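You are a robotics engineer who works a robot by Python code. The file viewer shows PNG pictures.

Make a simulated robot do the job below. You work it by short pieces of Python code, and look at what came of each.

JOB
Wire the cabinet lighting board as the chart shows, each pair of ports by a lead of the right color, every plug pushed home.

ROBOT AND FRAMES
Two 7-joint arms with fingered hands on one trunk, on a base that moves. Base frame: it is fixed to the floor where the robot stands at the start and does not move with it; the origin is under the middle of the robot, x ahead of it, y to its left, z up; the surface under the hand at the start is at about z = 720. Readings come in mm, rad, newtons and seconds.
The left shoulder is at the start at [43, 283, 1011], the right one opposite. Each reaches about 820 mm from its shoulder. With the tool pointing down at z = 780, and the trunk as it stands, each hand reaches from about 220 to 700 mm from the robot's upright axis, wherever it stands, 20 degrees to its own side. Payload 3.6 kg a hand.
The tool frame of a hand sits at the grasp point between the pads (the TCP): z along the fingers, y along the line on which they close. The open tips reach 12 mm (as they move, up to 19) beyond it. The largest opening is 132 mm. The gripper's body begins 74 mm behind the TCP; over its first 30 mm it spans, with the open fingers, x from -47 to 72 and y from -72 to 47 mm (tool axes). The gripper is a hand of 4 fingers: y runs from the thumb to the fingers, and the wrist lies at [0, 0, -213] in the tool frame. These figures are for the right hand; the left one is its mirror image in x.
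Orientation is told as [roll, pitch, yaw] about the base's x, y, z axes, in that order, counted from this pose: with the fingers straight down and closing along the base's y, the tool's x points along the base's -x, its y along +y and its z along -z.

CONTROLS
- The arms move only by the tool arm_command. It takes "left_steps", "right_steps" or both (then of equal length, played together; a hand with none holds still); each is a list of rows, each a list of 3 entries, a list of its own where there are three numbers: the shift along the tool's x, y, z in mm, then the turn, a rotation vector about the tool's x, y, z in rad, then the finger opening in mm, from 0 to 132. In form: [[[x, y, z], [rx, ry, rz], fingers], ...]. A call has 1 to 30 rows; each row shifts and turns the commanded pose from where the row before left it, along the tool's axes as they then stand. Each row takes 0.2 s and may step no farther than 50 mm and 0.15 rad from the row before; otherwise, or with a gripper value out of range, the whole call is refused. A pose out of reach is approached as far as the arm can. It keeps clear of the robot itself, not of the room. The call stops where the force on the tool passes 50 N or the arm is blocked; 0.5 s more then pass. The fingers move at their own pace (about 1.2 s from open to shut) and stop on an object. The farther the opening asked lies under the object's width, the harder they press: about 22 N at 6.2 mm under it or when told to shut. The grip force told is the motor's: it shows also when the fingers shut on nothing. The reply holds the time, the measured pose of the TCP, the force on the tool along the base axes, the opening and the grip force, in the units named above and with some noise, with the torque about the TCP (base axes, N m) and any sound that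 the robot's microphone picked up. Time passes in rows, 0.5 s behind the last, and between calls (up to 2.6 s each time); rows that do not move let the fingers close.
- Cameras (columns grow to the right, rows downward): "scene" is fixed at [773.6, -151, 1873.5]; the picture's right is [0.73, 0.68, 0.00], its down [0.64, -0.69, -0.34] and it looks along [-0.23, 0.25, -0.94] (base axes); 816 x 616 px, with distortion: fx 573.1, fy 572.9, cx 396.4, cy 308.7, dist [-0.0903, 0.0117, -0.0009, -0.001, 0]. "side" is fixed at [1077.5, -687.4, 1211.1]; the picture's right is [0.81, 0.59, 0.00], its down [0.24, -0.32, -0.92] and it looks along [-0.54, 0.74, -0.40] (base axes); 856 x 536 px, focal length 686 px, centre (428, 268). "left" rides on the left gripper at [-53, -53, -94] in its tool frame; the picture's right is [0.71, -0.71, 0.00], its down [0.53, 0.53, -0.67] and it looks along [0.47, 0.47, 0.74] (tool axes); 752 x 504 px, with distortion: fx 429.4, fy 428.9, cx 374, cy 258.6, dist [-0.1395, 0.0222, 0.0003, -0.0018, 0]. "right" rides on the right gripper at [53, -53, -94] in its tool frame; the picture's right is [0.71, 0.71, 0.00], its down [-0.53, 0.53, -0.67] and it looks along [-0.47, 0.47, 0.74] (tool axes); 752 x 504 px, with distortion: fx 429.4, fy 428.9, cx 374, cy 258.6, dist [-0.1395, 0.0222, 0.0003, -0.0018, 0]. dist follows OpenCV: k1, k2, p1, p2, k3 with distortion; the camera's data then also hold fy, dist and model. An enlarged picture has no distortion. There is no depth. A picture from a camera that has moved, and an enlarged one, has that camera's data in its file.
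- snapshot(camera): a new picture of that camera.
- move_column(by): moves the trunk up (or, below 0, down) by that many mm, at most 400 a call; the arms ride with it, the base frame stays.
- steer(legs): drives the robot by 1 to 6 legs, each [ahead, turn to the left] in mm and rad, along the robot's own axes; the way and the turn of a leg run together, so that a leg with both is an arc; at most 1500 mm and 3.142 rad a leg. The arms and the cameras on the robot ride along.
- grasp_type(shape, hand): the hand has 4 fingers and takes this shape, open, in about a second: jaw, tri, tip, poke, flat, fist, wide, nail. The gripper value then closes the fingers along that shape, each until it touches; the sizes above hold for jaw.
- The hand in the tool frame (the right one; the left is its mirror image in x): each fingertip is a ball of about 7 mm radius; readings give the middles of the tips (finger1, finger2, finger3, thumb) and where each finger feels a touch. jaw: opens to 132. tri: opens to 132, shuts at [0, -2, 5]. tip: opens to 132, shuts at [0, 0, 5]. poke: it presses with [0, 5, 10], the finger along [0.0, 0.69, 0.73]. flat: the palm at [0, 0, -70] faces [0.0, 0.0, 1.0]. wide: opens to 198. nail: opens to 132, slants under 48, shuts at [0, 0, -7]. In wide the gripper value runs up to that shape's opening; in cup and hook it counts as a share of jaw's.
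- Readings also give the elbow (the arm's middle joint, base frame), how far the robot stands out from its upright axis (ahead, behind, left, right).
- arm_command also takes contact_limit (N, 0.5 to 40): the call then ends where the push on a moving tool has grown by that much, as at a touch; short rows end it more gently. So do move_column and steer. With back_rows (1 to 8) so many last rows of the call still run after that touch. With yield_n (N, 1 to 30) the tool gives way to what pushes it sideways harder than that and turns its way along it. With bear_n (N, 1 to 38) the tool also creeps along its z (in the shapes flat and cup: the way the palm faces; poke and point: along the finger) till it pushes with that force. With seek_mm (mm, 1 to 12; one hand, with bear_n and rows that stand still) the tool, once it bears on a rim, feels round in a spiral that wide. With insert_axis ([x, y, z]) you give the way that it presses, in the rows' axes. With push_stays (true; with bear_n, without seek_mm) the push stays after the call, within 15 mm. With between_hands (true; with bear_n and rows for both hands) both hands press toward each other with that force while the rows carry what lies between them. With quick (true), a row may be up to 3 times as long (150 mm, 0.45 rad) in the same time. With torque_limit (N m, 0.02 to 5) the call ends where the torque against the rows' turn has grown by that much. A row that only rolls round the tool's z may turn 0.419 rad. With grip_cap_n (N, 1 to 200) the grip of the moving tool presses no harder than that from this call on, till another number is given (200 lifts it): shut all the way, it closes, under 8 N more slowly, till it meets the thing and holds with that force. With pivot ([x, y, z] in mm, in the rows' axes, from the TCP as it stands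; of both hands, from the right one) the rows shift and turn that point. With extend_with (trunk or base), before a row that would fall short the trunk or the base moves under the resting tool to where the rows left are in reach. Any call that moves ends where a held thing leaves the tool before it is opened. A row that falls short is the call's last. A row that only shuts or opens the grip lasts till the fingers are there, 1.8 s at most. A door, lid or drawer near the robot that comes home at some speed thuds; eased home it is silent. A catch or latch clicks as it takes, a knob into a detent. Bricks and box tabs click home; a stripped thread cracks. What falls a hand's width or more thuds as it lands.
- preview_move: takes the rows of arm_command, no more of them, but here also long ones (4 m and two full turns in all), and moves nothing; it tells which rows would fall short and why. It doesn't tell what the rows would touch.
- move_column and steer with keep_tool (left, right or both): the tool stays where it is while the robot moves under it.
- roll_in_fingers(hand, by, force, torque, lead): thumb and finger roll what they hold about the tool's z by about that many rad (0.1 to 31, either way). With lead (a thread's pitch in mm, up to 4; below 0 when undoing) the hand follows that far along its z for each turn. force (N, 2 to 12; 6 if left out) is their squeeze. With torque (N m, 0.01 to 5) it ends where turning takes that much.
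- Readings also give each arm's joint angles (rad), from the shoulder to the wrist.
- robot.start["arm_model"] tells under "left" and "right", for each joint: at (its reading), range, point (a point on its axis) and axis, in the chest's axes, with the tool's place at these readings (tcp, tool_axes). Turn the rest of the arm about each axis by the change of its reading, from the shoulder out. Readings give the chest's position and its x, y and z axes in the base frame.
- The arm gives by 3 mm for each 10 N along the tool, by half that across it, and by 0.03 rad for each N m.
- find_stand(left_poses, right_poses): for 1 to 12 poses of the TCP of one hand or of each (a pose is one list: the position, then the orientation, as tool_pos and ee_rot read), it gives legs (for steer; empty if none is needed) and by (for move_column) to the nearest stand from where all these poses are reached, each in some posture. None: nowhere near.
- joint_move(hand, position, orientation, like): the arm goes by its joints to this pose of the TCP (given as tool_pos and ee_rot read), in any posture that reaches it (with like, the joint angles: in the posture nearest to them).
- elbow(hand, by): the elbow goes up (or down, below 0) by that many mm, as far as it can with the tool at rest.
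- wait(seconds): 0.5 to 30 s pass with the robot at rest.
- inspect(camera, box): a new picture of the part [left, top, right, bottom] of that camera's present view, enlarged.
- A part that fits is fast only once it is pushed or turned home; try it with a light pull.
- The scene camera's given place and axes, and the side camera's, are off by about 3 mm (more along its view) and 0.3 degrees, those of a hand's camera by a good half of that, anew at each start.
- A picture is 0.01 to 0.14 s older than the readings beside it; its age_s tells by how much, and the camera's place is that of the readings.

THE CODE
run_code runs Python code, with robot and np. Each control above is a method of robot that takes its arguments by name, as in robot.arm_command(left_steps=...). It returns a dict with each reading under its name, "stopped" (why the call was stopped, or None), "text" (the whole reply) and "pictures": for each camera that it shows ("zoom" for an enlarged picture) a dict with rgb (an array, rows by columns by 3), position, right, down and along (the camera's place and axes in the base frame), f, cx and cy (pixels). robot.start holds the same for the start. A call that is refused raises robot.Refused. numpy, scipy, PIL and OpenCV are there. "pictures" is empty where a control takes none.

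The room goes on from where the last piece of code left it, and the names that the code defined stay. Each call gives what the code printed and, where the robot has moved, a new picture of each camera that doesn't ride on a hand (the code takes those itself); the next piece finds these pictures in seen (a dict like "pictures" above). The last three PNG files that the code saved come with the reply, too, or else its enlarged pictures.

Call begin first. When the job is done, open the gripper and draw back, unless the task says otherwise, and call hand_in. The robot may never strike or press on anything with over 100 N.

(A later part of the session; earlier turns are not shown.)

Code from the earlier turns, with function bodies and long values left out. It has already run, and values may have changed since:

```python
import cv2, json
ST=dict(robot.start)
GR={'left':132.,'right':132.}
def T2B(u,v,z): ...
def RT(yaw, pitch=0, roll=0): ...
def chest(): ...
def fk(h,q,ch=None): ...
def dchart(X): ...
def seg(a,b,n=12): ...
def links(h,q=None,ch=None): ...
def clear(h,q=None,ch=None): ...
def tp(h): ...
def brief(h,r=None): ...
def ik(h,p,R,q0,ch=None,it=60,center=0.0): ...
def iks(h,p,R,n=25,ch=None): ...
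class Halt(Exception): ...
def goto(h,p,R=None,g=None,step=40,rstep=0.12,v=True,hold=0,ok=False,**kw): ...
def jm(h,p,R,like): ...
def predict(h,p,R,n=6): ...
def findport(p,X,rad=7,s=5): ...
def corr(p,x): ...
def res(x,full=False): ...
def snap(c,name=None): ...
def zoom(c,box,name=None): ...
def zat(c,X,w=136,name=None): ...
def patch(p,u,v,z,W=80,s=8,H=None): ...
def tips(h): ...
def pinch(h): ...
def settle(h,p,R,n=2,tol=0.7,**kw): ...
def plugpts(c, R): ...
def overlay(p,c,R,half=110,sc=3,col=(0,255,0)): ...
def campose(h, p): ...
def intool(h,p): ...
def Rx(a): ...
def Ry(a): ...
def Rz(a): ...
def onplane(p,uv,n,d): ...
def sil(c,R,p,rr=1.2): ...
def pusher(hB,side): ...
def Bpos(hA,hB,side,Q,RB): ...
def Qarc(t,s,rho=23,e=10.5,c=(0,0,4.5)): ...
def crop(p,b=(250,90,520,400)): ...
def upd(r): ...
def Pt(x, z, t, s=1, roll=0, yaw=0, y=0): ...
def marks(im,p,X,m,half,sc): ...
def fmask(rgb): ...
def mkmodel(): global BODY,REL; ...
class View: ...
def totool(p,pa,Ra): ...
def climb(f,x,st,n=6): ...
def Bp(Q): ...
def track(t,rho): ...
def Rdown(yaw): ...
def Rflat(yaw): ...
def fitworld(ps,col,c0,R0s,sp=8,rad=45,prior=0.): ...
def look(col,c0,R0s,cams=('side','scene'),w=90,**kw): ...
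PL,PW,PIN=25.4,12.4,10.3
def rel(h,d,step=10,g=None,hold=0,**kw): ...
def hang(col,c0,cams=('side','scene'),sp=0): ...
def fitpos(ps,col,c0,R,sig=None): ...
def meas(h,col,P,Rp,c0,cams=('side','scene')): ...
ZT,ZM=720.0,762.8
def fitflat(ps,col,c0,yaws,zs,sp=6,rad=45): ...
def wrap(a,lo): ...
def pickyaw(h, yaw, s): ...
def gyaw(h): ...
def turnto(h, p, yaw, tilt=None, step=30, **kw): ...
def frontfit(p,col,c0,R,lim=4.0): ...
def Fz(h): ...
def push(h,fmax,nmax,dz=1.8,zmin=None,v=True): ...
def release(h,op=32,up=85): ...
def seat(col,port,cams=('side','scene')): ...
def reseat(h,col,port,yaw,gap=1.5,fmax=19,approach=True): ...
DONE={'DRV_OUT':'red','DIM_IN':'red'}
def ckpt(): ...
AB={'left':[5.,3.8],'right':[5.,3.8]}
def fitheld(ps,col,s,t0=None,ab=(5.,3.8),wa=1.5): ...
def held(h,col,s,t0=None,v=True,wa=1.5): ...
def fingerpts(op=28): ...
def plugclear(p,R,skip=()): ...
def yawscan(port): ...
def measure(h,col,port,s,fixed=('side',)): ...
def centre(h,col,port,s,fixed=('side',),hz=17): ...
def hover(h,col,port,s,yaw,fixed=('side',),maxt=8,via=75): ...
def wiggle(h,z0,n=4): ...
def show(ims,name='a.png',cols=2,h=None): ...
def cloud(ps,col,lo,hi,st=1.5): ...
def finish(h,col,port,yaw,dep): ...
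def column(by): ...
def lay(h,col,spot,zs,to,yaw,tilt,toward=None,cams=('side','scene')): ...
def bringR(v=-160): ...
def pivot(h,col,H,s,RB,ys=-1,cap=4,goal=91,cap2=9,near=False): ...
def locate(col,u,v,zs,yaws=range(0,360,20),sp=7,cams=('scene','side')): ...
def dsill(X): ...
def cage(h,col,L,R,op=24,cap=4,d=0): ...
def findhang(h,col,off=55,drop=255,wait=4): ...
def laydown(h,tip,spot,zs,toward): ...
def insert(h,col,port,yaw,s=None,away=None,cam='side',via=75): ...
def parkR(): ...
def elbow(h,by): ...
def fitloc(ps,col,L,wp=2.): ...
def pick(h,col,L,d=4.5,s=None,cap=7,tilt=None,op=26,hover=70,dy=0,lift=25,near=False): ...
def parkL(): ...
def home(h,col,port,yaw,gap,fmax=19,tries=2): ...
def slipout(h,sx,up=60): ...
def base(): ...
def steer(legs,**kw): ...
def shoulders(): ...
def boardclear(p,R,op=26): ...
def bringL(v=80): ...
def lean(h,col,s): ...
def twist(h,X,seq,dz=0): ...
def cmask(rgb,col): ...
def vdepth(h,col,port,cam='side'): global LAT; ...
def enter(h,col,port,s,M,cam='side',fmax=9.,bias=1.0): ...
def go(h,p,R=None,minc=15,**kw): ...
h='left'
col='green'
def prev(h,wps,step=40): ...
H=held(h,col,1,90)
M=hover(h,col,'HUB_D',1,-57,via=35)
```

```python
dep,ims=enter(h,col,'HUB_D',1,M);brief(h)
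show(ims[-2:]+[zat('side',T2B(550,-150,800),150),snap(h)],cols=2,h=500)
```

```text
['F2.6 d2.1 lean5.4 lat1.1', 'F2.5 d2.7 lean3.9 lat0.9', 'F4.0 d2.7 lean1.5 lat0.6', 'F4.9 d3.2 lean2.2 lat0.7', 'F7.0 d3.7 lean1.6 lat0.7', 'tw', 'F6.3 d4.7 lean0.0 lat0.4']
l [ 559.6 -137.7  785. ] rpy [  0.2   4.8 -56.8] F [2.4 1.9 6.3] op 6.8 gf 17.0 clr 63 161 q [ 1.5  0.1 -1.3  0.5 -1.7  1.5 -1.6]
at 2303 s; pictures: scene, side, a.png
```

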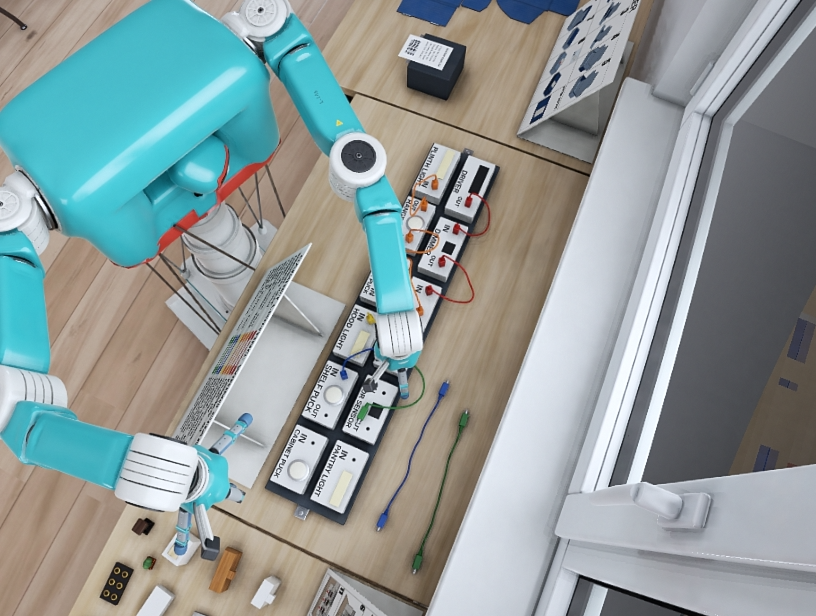

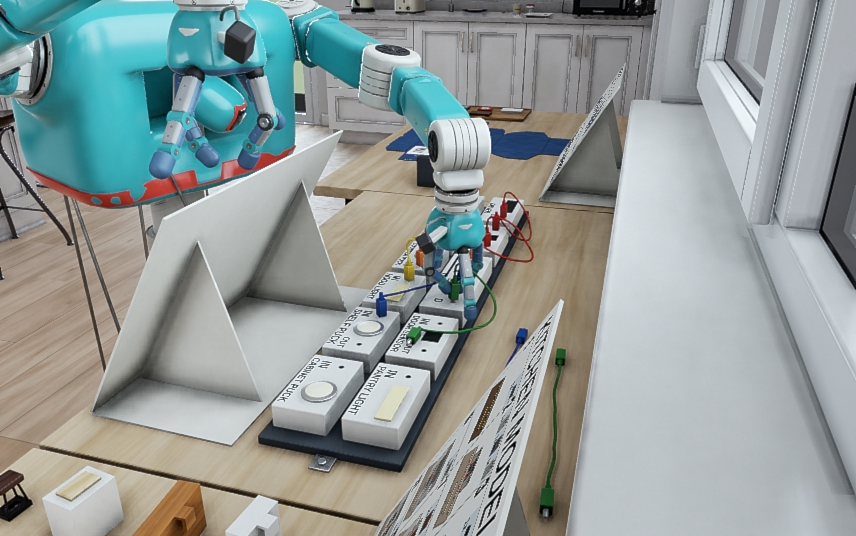

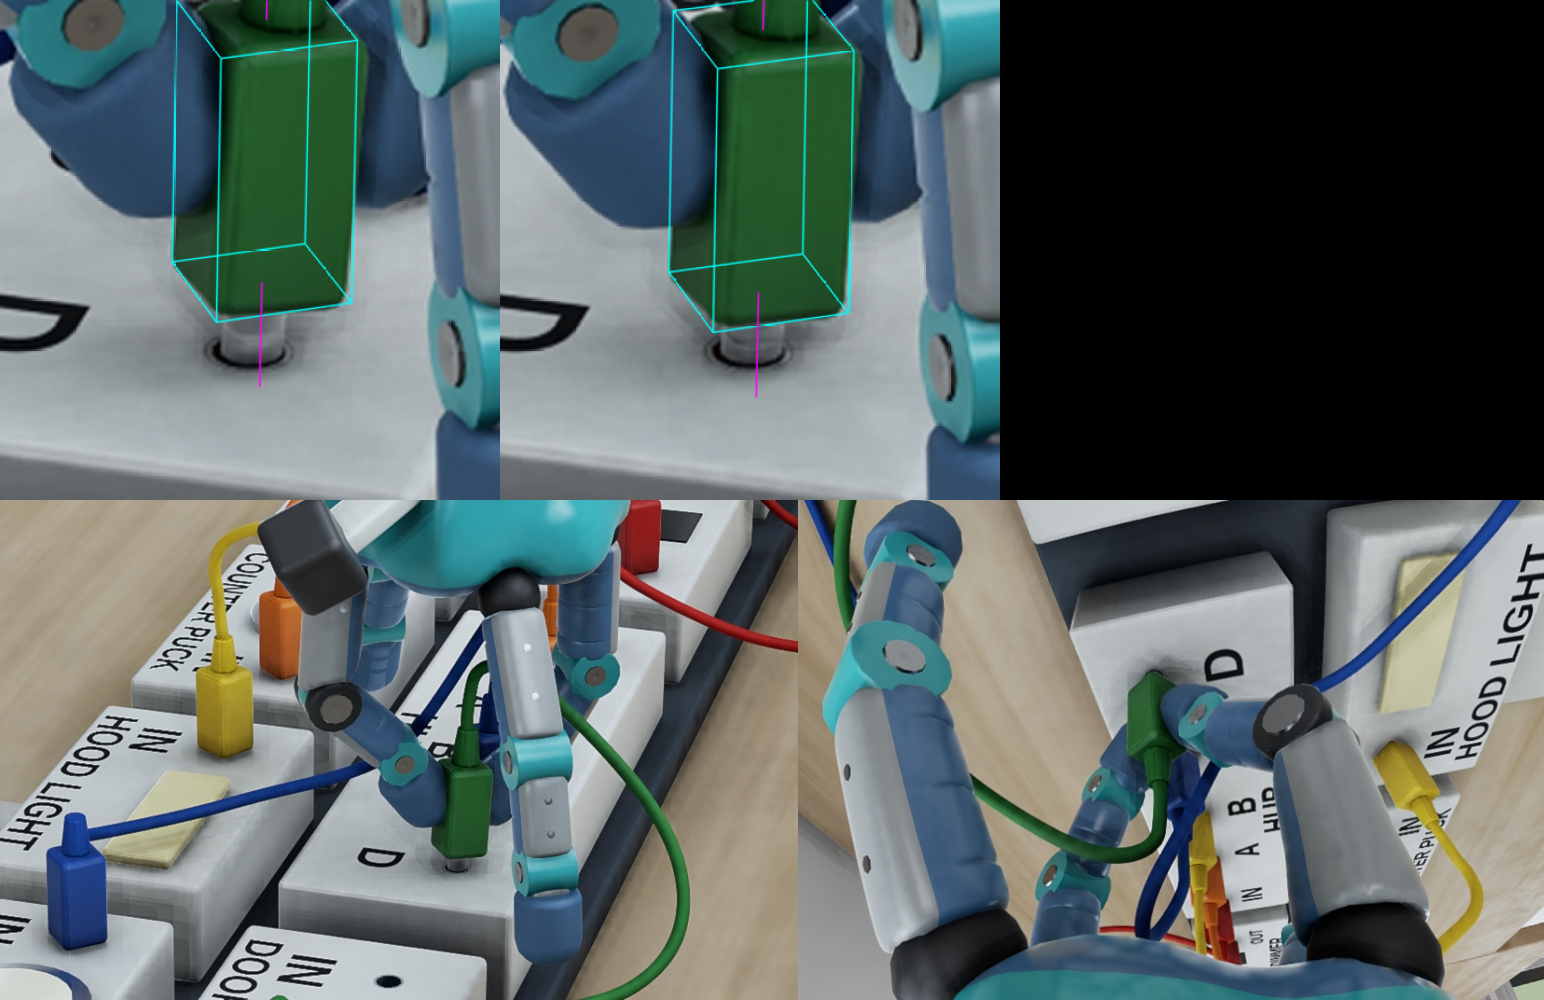

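```python
release(h,op=24,up=3); home(h,col,'HUB_D',-57,max(0,PIN-dep))
a=[zat('side',T2B(550,-150,800),150),snap(h)]
r=rel(h,[0,0,45],step=4,contact_limit=2.5);brief(h)
show(a+[zat('side',T2B(550,-150,810),150),snap(h)],cols=2,h=500)
```

```text
regrip [ 1.8 -0.9 27.3] [-0.6  0.4  4.5] [-0.3 -0.8 -0.1]
  push 27.3/2.6 27.1/4.5 26.6/7.9 26.3/9.4 22.8/8.9 22.2/8.8 21.0/11.3 20.7/12.4 21.1/17.1 20.9/19.3 F [ 0.   0.4 19.3] T [0.04, 0.02, 0.01]
l [ 562.1 -142.3  831.9] rpy [  0.1  -0.1 -57.2] F [-0.2 -0.7  0. ] op 27.0 gf 0.1 clr 98 168 q [ 1.5  0.3 -1.2  0.8 -1.7  1.5 -1.4]
at 2328 s; pictures: scene, side, a.png
```

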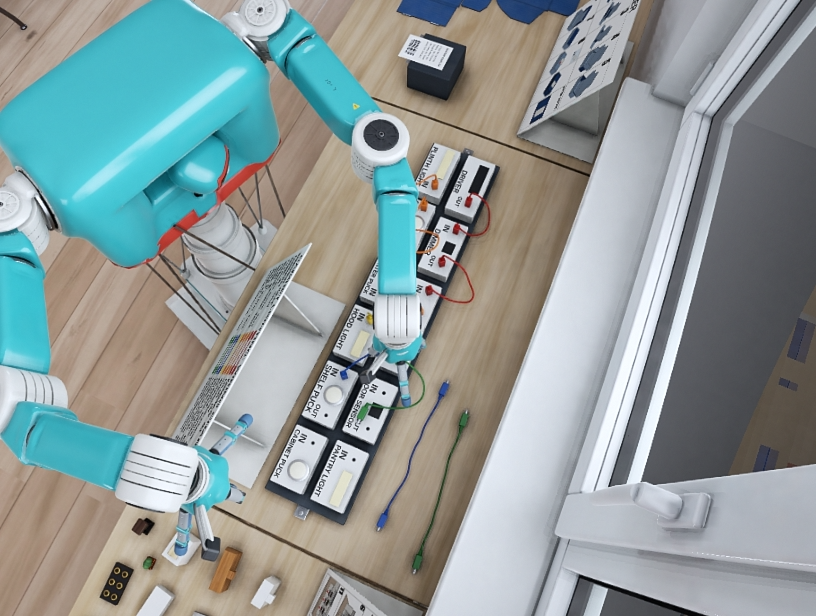

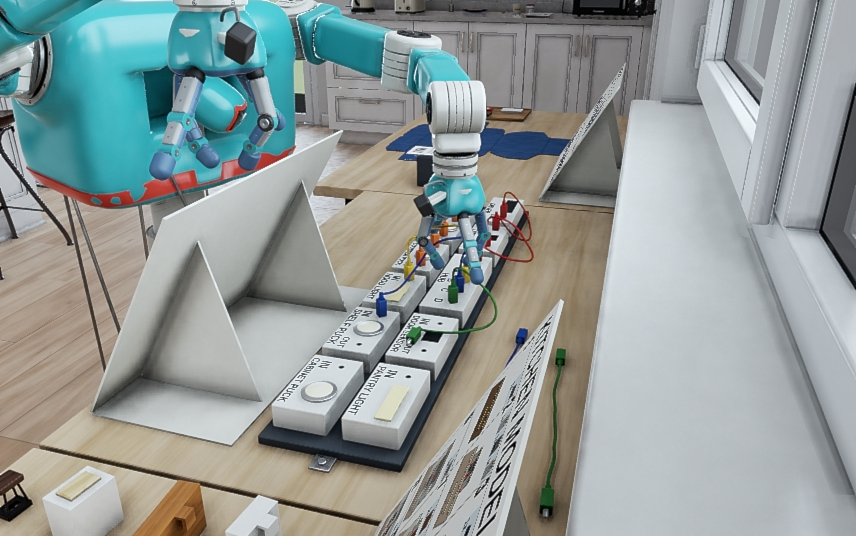

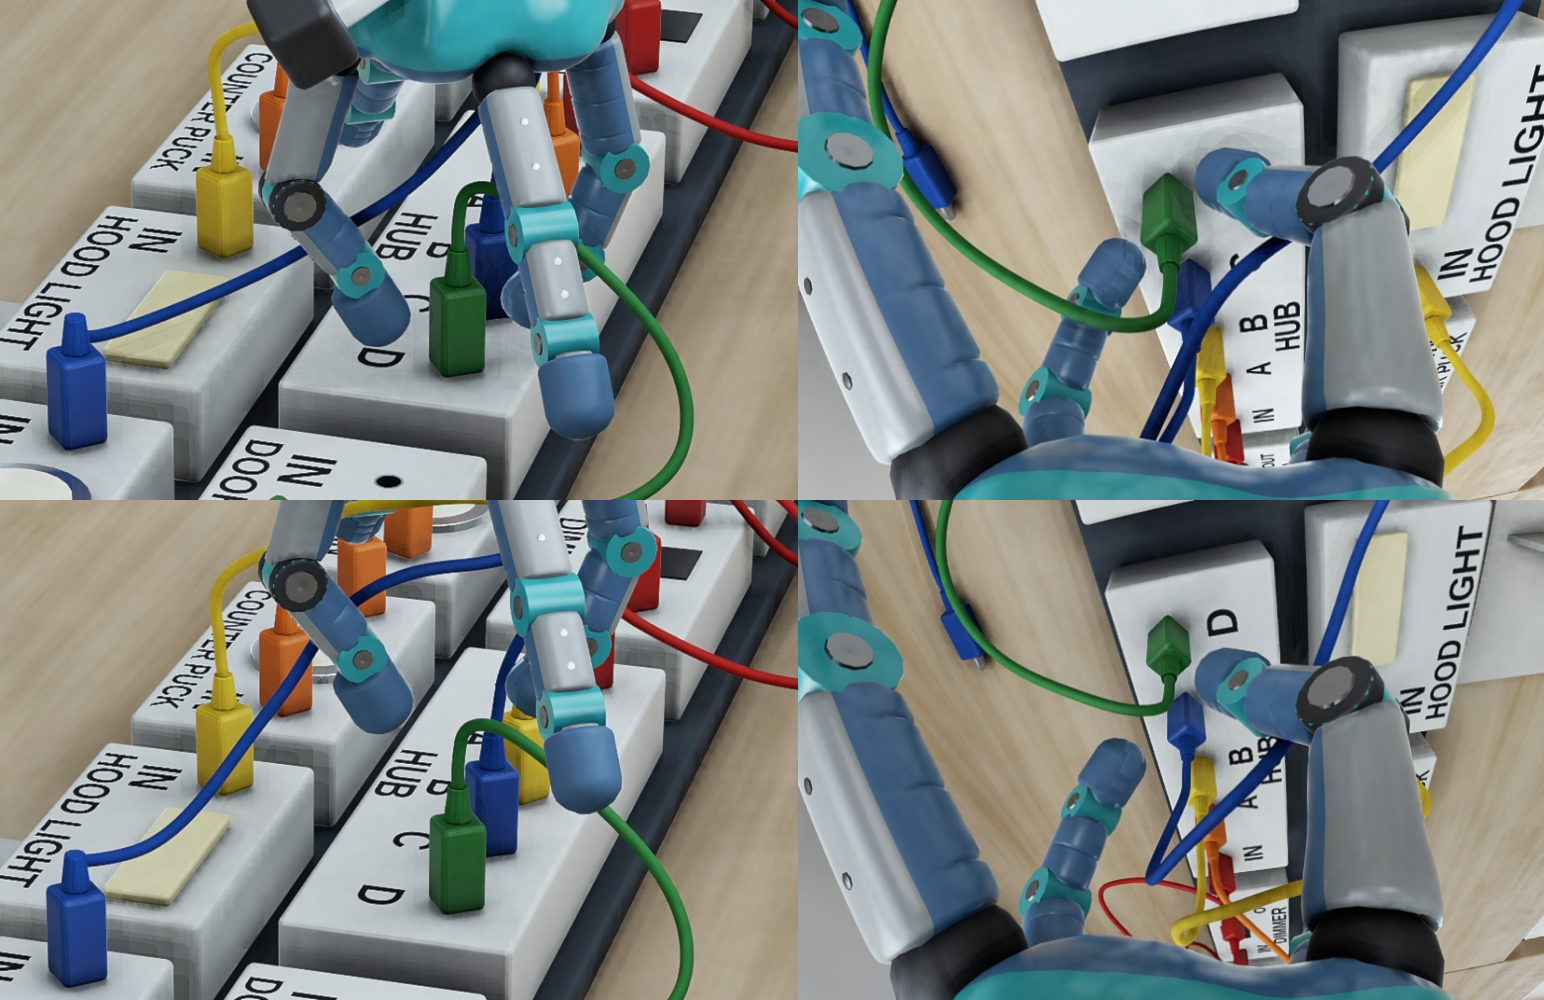

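```python
r=rel(h,[0,0,100],step=5,contact_limit=2.5);brief(h)
assert not r['stopped']
go(h,T2B(500,50,1010),RT(-20),v=False);turnto(h,T2B(500,200,1010),60)
go('right',T2B(400,-500,1130),RT(80),v=False)
column(45)
ims=[]
for n in('HUB_D','HUB_C','SHF_IN','HUB_B'):
    x,im=seat(DONE[n],n);ims+=im[:1]
show(ims,cols=4,h=400)
```

```text
l [ 562.4 -141.6  932.4] rpy [  0.1  -0.1 -57.2] F [ 0.  -0.2  0.3] op 27.0 gf 0.1 clr 145 167 q [ 1.7  0.3 -1.2  0.8 -1.6  1.7 -1.4]  
column None [   5.6   10.5 1132. ] {'upper': (296, 651), 'fore': (297, 528), 'hand': (185, 410), 'cam': (300, 440)} {'upper': (365, 401), 'fore': (357, 371), 'hand': (260, 262), 'cam': (371, 260)}
HUB_D green gap 0.2 yaw 33 score 565
HUB_C blue gap 0.2 yaw 33 score 497
SHF_IN blue gap 0.2 yaw 43 score 645
HUB_B yellow gap 0.3 yaw 57 score 400
at 2339 s; pictures: scene, side, a.png
```

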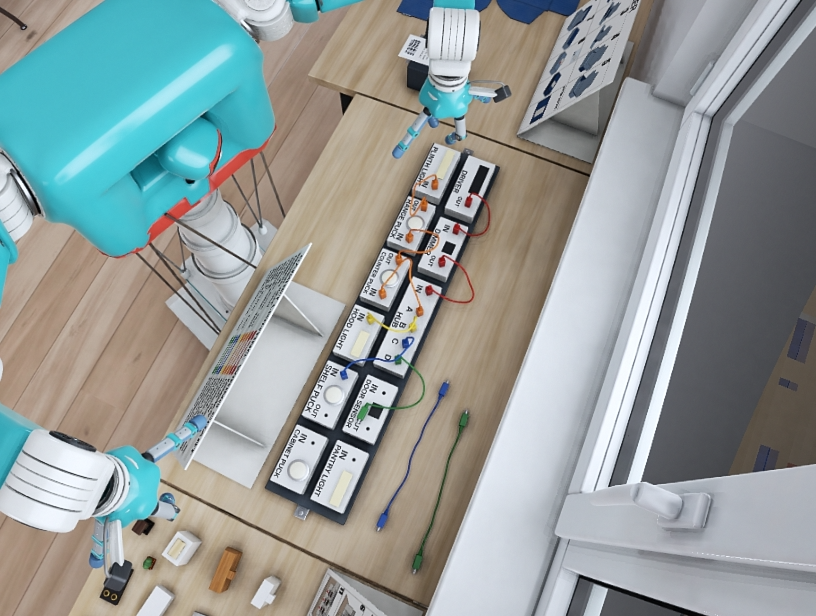

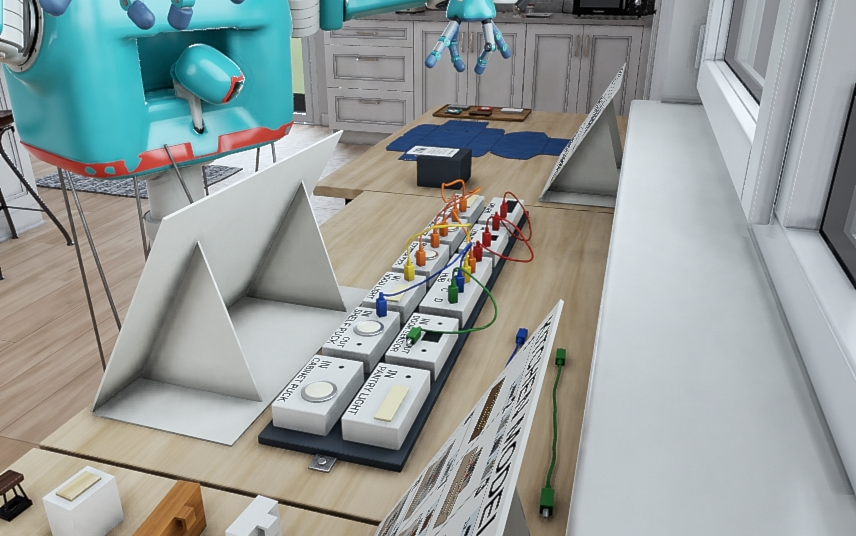

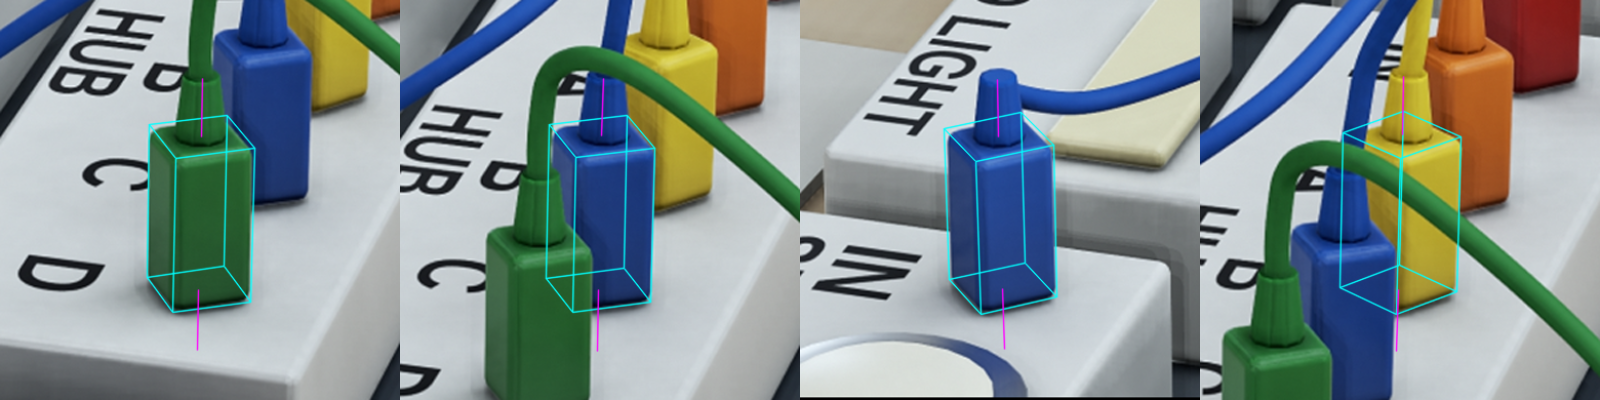

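```python
b=base();steer([[0,-b[2]-0.4]]);b=base();steer([[34-b[0],0]]);print(shoulders());brief('left');brief('right')
go('right',T2B(480,-420,1120),RT(90))
h='right'
L=locate(col,542,-268,ZM,yaws=[-110,-100,-90,-80,-70],sp=4)
show(L['ims']+[patch(snap('scene'),560,-220,ZM,W=260,s=3)],cols=3)
```

```text
base [-5.2 -5.1 -0.4] None None
base [36.8 -3.3 -0.7] None None
[array([  88.,  277., 1145.]), array([  83., -277., 1156.])]
l [ 447.1  343.4 1054.3] rpy [-0.1  0.1 79.9] F [ 0.4 -0.3 -0.3] op 27.0 gf 0.0 clr 376 309 q [ 1.2  1.4 -0.8  2.  -1.3  1.8  0.7]  
r [ 590.5 -347.  1176.7] rpy [  0.1   0.1 100.3] F [-0.3 -0.3  0.5] op 21.4 gf 0.1 clr 206 272 q [ 1.8  0.9 -1.1  0.9  1.7 -2.  -2.9]  
r [ 479.5 -421.1 1118.4] rpy [-0.1  0.2 90. ] F [-0.1  0.5  0.3] op 21.4 gf 0.1 clr 160 312 q [ 1.6  1.5 -1.2  1.6  1.9 -1.8 -2.6]  
flat [ 541.8 -262.7  769. ] yaw -93.4 677
  clear [(-20, 22), (-10, 13), (0, 15), (10, 25), (20, 29)]
at 2344 s; pictures: scene, side, a.png
```

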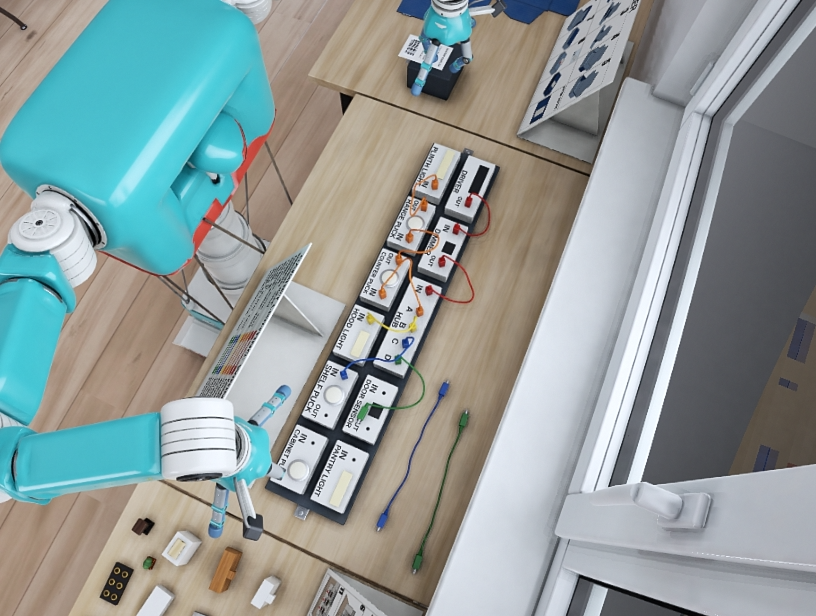

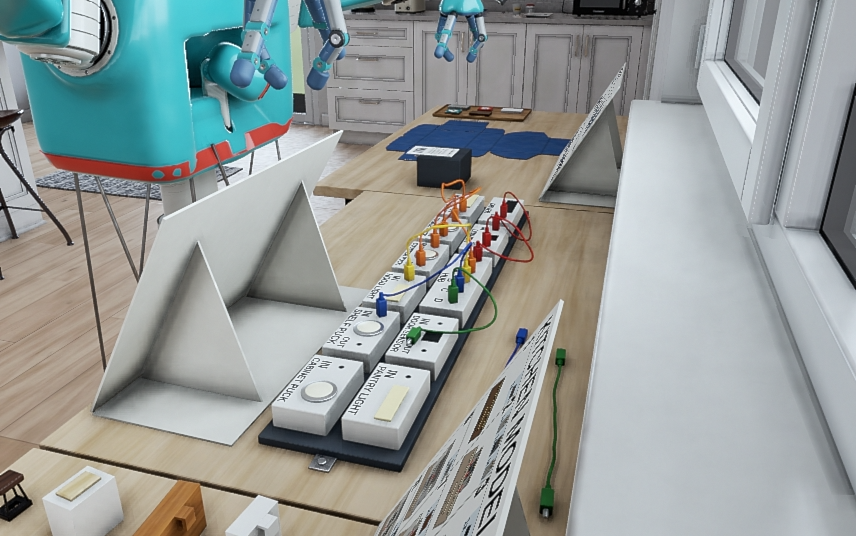

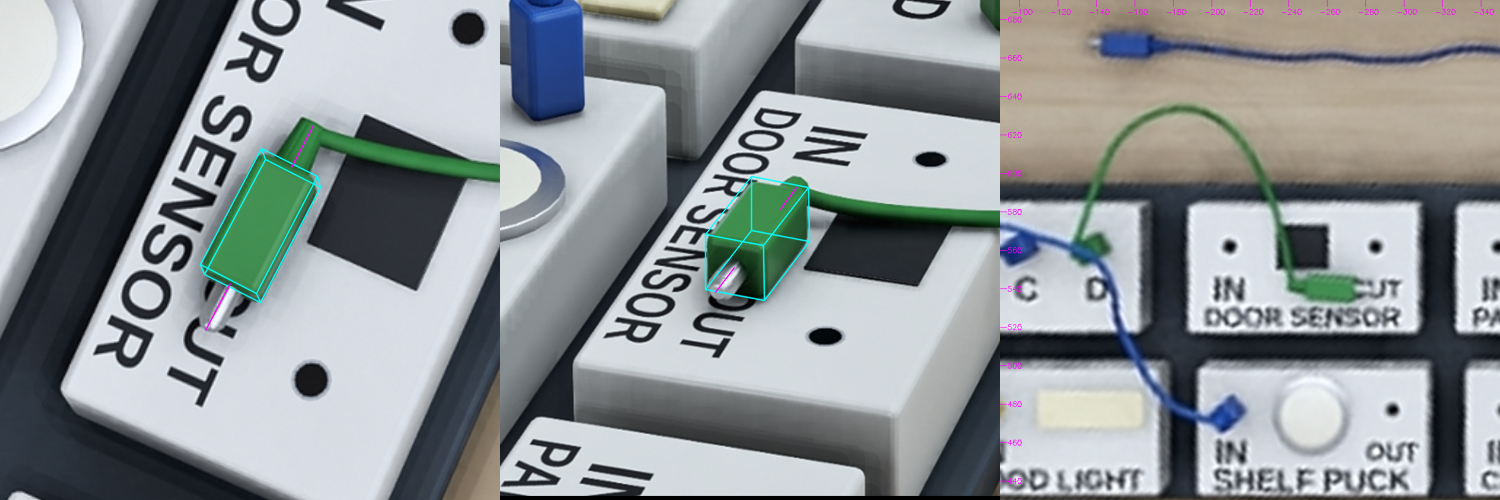

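```python
GR[h]=22
turnto(h,T2B(545,-330,1050),0);turnto(h,T2B(548,-275,930),-88);brief(h)
H=pick(h,col,L,d=4.5,op=22,dy=5);brief(h)
show(H['ims']+[snap(h),zat('side',T2B(550,-220,810),200)],h=480)
```

```text
r [ 548.5 -275.6  930.3] rpy [ -0.2   0.1 -87.9] F [-0.6 -0.7  0.4] op 21.9 gf 0.1 clr 105 181 q [ 1.6  1.  -1.6  1.6  1.8 -1.4  0.8]  
  clearance to plugs 16
  loc [ 543.5 -262.6  769. ] yaw -94.3 312
  loc [ 543.  -261.8  769. ] yaw -93.9 359
  touch at 11.7 held [5.6 2.7 5.8 0.3 1.9 1.2] tip [-28.2  -0.2   6.1] 284 op 7.0
r [ 544.2 -256.8  799.8] rpy [  0.   -0.1 -89. ] F [ 0.   0.6 -0.6] op 7.0 gf 6.9 clr 68 186 q [ 1.4  0.9 -1.6  1.5  1.6 -1.2  0.9]
at 2361 s; pictures: scene, side, a.png
```

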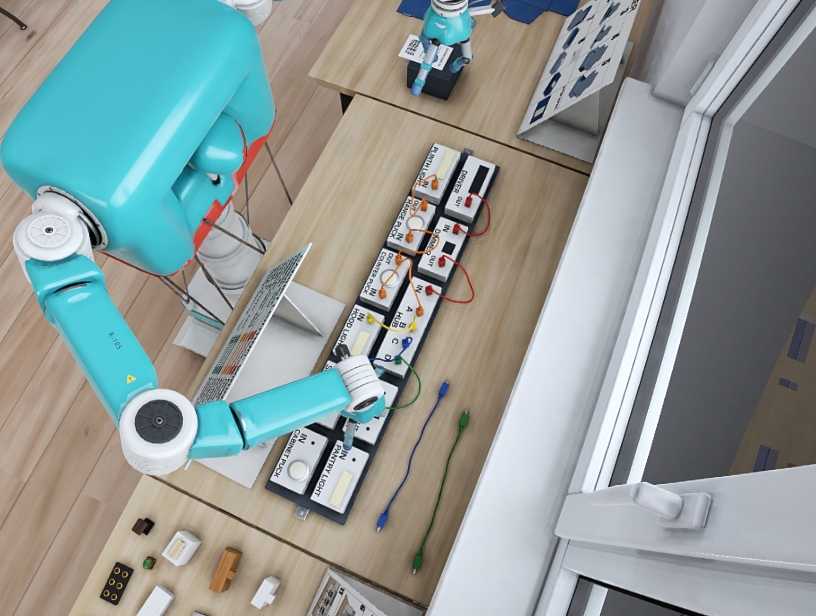

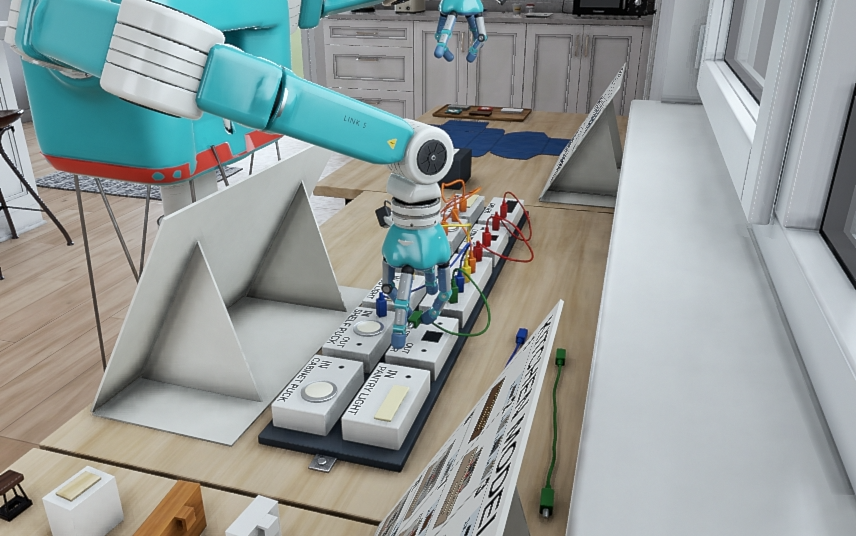

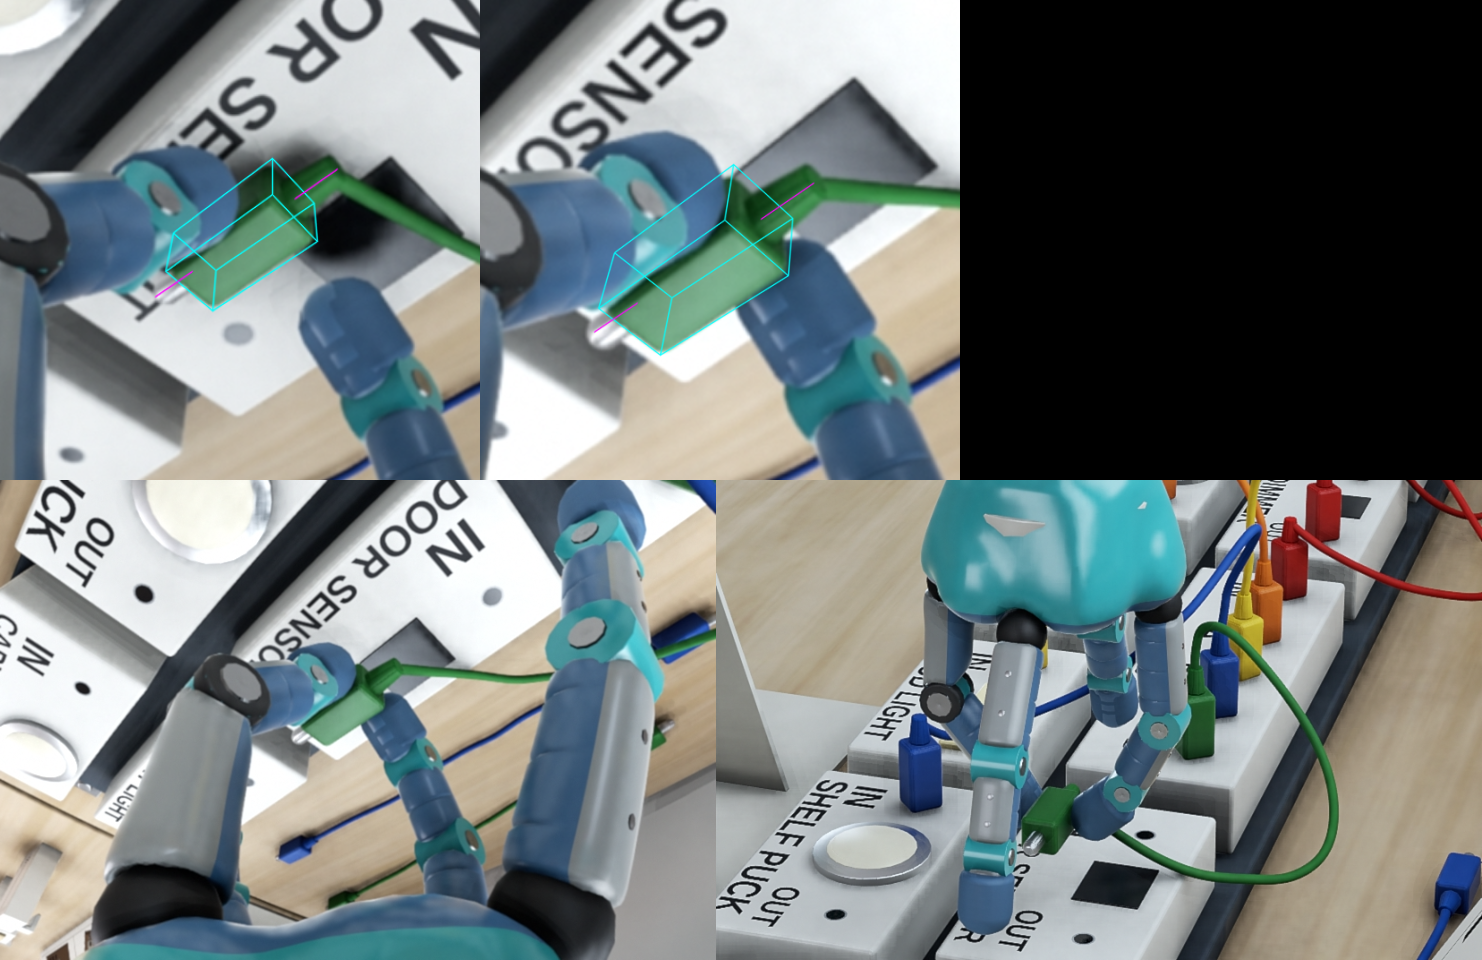

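```python
_cm2=cmask
def cmask(rgb,col):
    m=_cm2(rgb,col)
    if col!='green': return m
    hsv=cv2.cvtColor(cv2.GaussianBlur(rgb,(3,3),0.7),cv2.COLOR_RGB2HSV).astype(int);H,S,Vv=hsv[...,0],hsv[...,1],hsv[...,2]
    return m|((H>=55)&(H<=77)&(S>42)&(Vv>110))
H=held(h,col,-1,0,wa=0.4);AB[h]=[H['x'][0],H['x'][1]]
go(h,T2B(540,-240,880),RT(-100),step=10,v=False)
turnto(h,T2B(535,-175,915),-180,Rx(40),step=10,rstep=0.09);brief(h)
H=held(h,col,-1,0)
show(H['ims']+[snap(h),zat('side',T2B(550,-180,850),260)],h=480)
```

```text
held [5.7 2.7 4.7 0.4 1.7 1.1] tip [-28.3   0.    5.5] 298 op 7.0
r [ 535.9 -175.1  916.6] rpy [-39.9   0.1 179.9] F [-0.7  0.7 -0.3] op 7.0 gf 7.0 clr 91 175 q [ 1.3  1.1 -1.4  1.6  2.2 -0.9  2.1]  
held [5.6 2.5 3.8 0.3 1.6 0.9] tip [-28.3  -0.    4.9] 302 op 7.0
at 2367 s; pictures: scene, side, a.png
```

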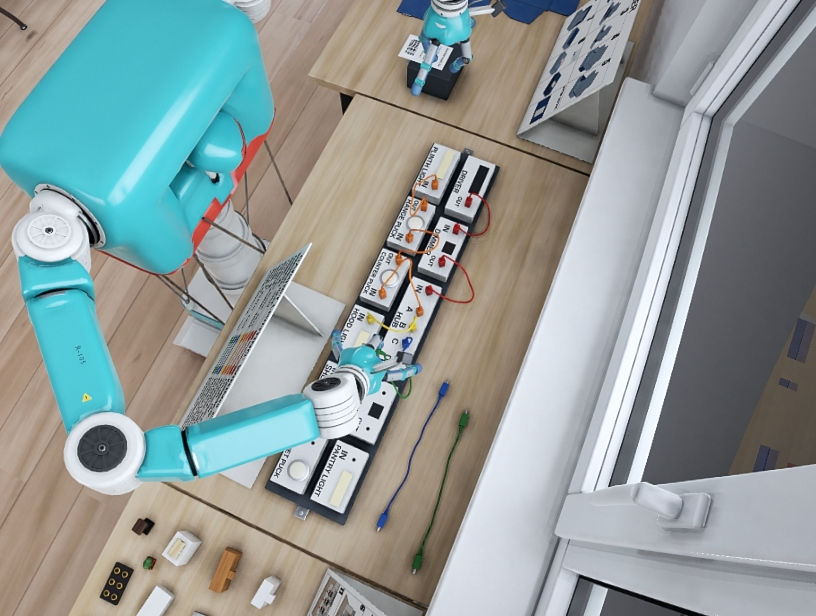

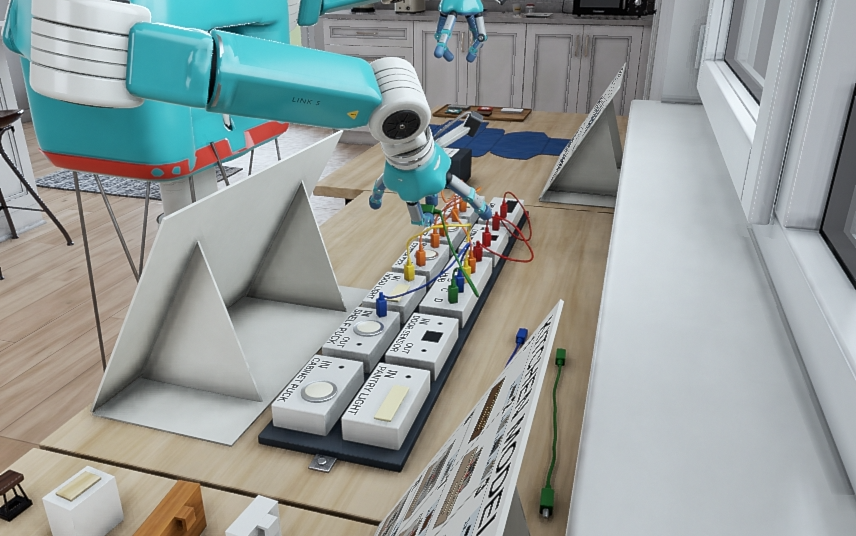

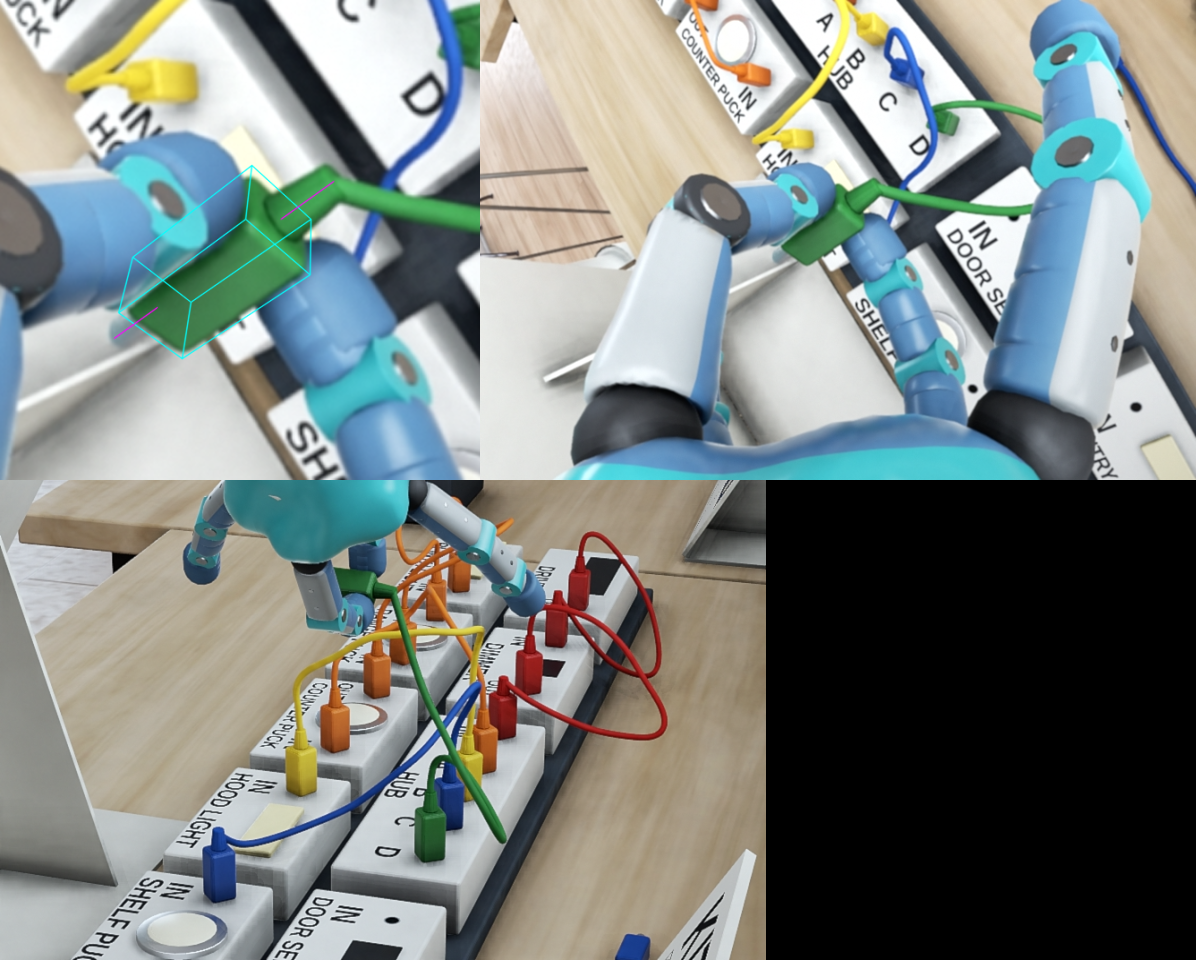

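```python
GR['left']=20;bringL(10)
H=pivot(h,col,H,-1,RT(90),ys=-1);brief('left');brief(h)
parkL()
show(H['seq'],cols=5,h=330)
```

```text
pivot 6:6(1N) 23:31(0N) 40:35(1N) 57:55(1N) 74:77(0N) 82:87(2N)
held [ 6.6  3.6 82.2 -0.4  1.5  0.7] tip [-0.5 -0.4 30.3] 190 op 5.3
l [510.1 -29.3 934.3] rpy [ 0.   0.3 90. ] F [-0.5  0.2  0.2] op 19.2 gf 0.1 clr 94 201 q [ 1.5  0.3 -1.2  1.3 -1.6  1.6  1.3]  
r [ 537.1 -175.7  916.1] rpy [-39.9   0.1 179.9] F [ 0.4 -0.4  0. ] op 5.3 gf 9.2 clr 92 174 q [ 1.3  1.1 -1.4  1.6  2.2 -0.9  2.1]
at 2389 s; pictures: scene, side, a.png
```

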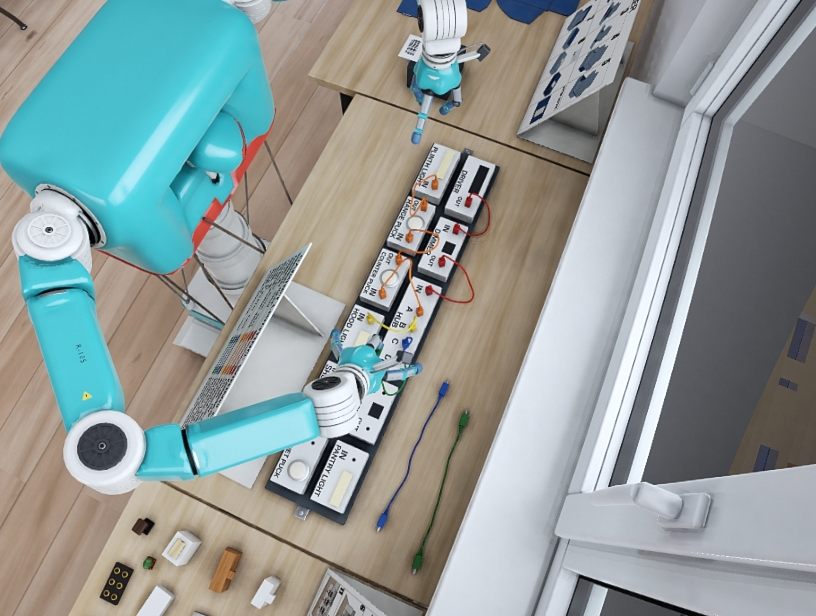

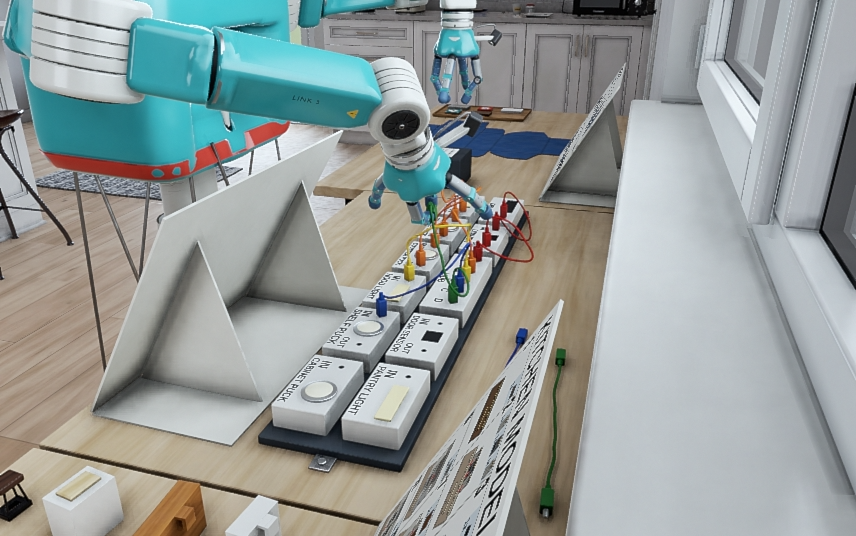

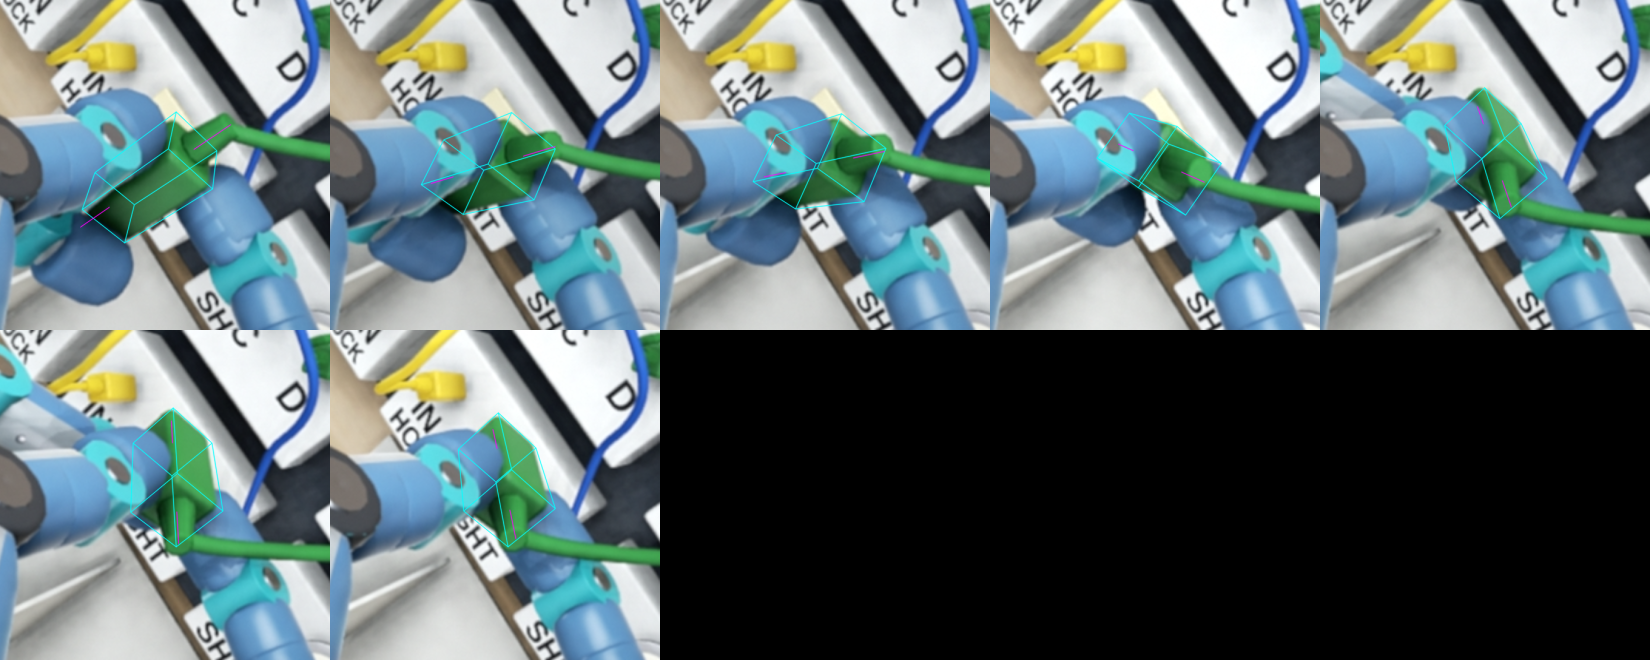

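```python
turnto(h,T2B(555,-215,885),-135,None,step=10,rstep=0.09)
M=hover(h,col,'DOOR_IN',-1,-128,via=50);brief(h)
show(M['ims']+[zat('side',T2B(560,-200,800),170),snap(h)],cols=2,h=500)
```

```text
e [-0.7  0.9 14.1] | pose [-1.1  0.9 14.8] side [ 0.4 -0.9] 0.67 0.00 | [ 7.8  3.1 82.4] ax [0. 1.]
  e [ 0.1  0.8 13.5] | pose [-0.7  0.7 14.6] side [ 0.9 -1.3] 0.67 0.00 | [ 8.5  2.8 82.9] ax [0. 1.]
  e [ 0.5 -1.3 17. ] | pose [ 0.6 -2.2 17.9] hand -0.2 side [ 0.1 -0.4] 0.67 0.00 | [ 8.5  2.8 82.9] ax [0. 1.]
  e [-0.2  0.7 16.2] | pose [-0.9  0.6 16.3] hand -0.7 side [ 0.7 -0.1] 0.67 0.00 | [ 8.5  2.8 82.9] ax [0. 1.]
  e [-0.1  0.6 16.4] | pose [-0.9  0.2 16.5] hand -1.0 side [0.9 0. ] 0.67 0.00 | [ 8.5  2.8 82.8] ax [0. 1.]
r [ 560.  -212.2  811.5] rpy [  -0.3    8.2 -128.1] F [ 0.6  0.6 -1.3] op 5.3 gf 9.2 clr 79 174 q [ 1.4  0.9 -1.6  1.5  1.6 -1.   1.6]
at 2397 s; pictures: scene, side, a.png
```

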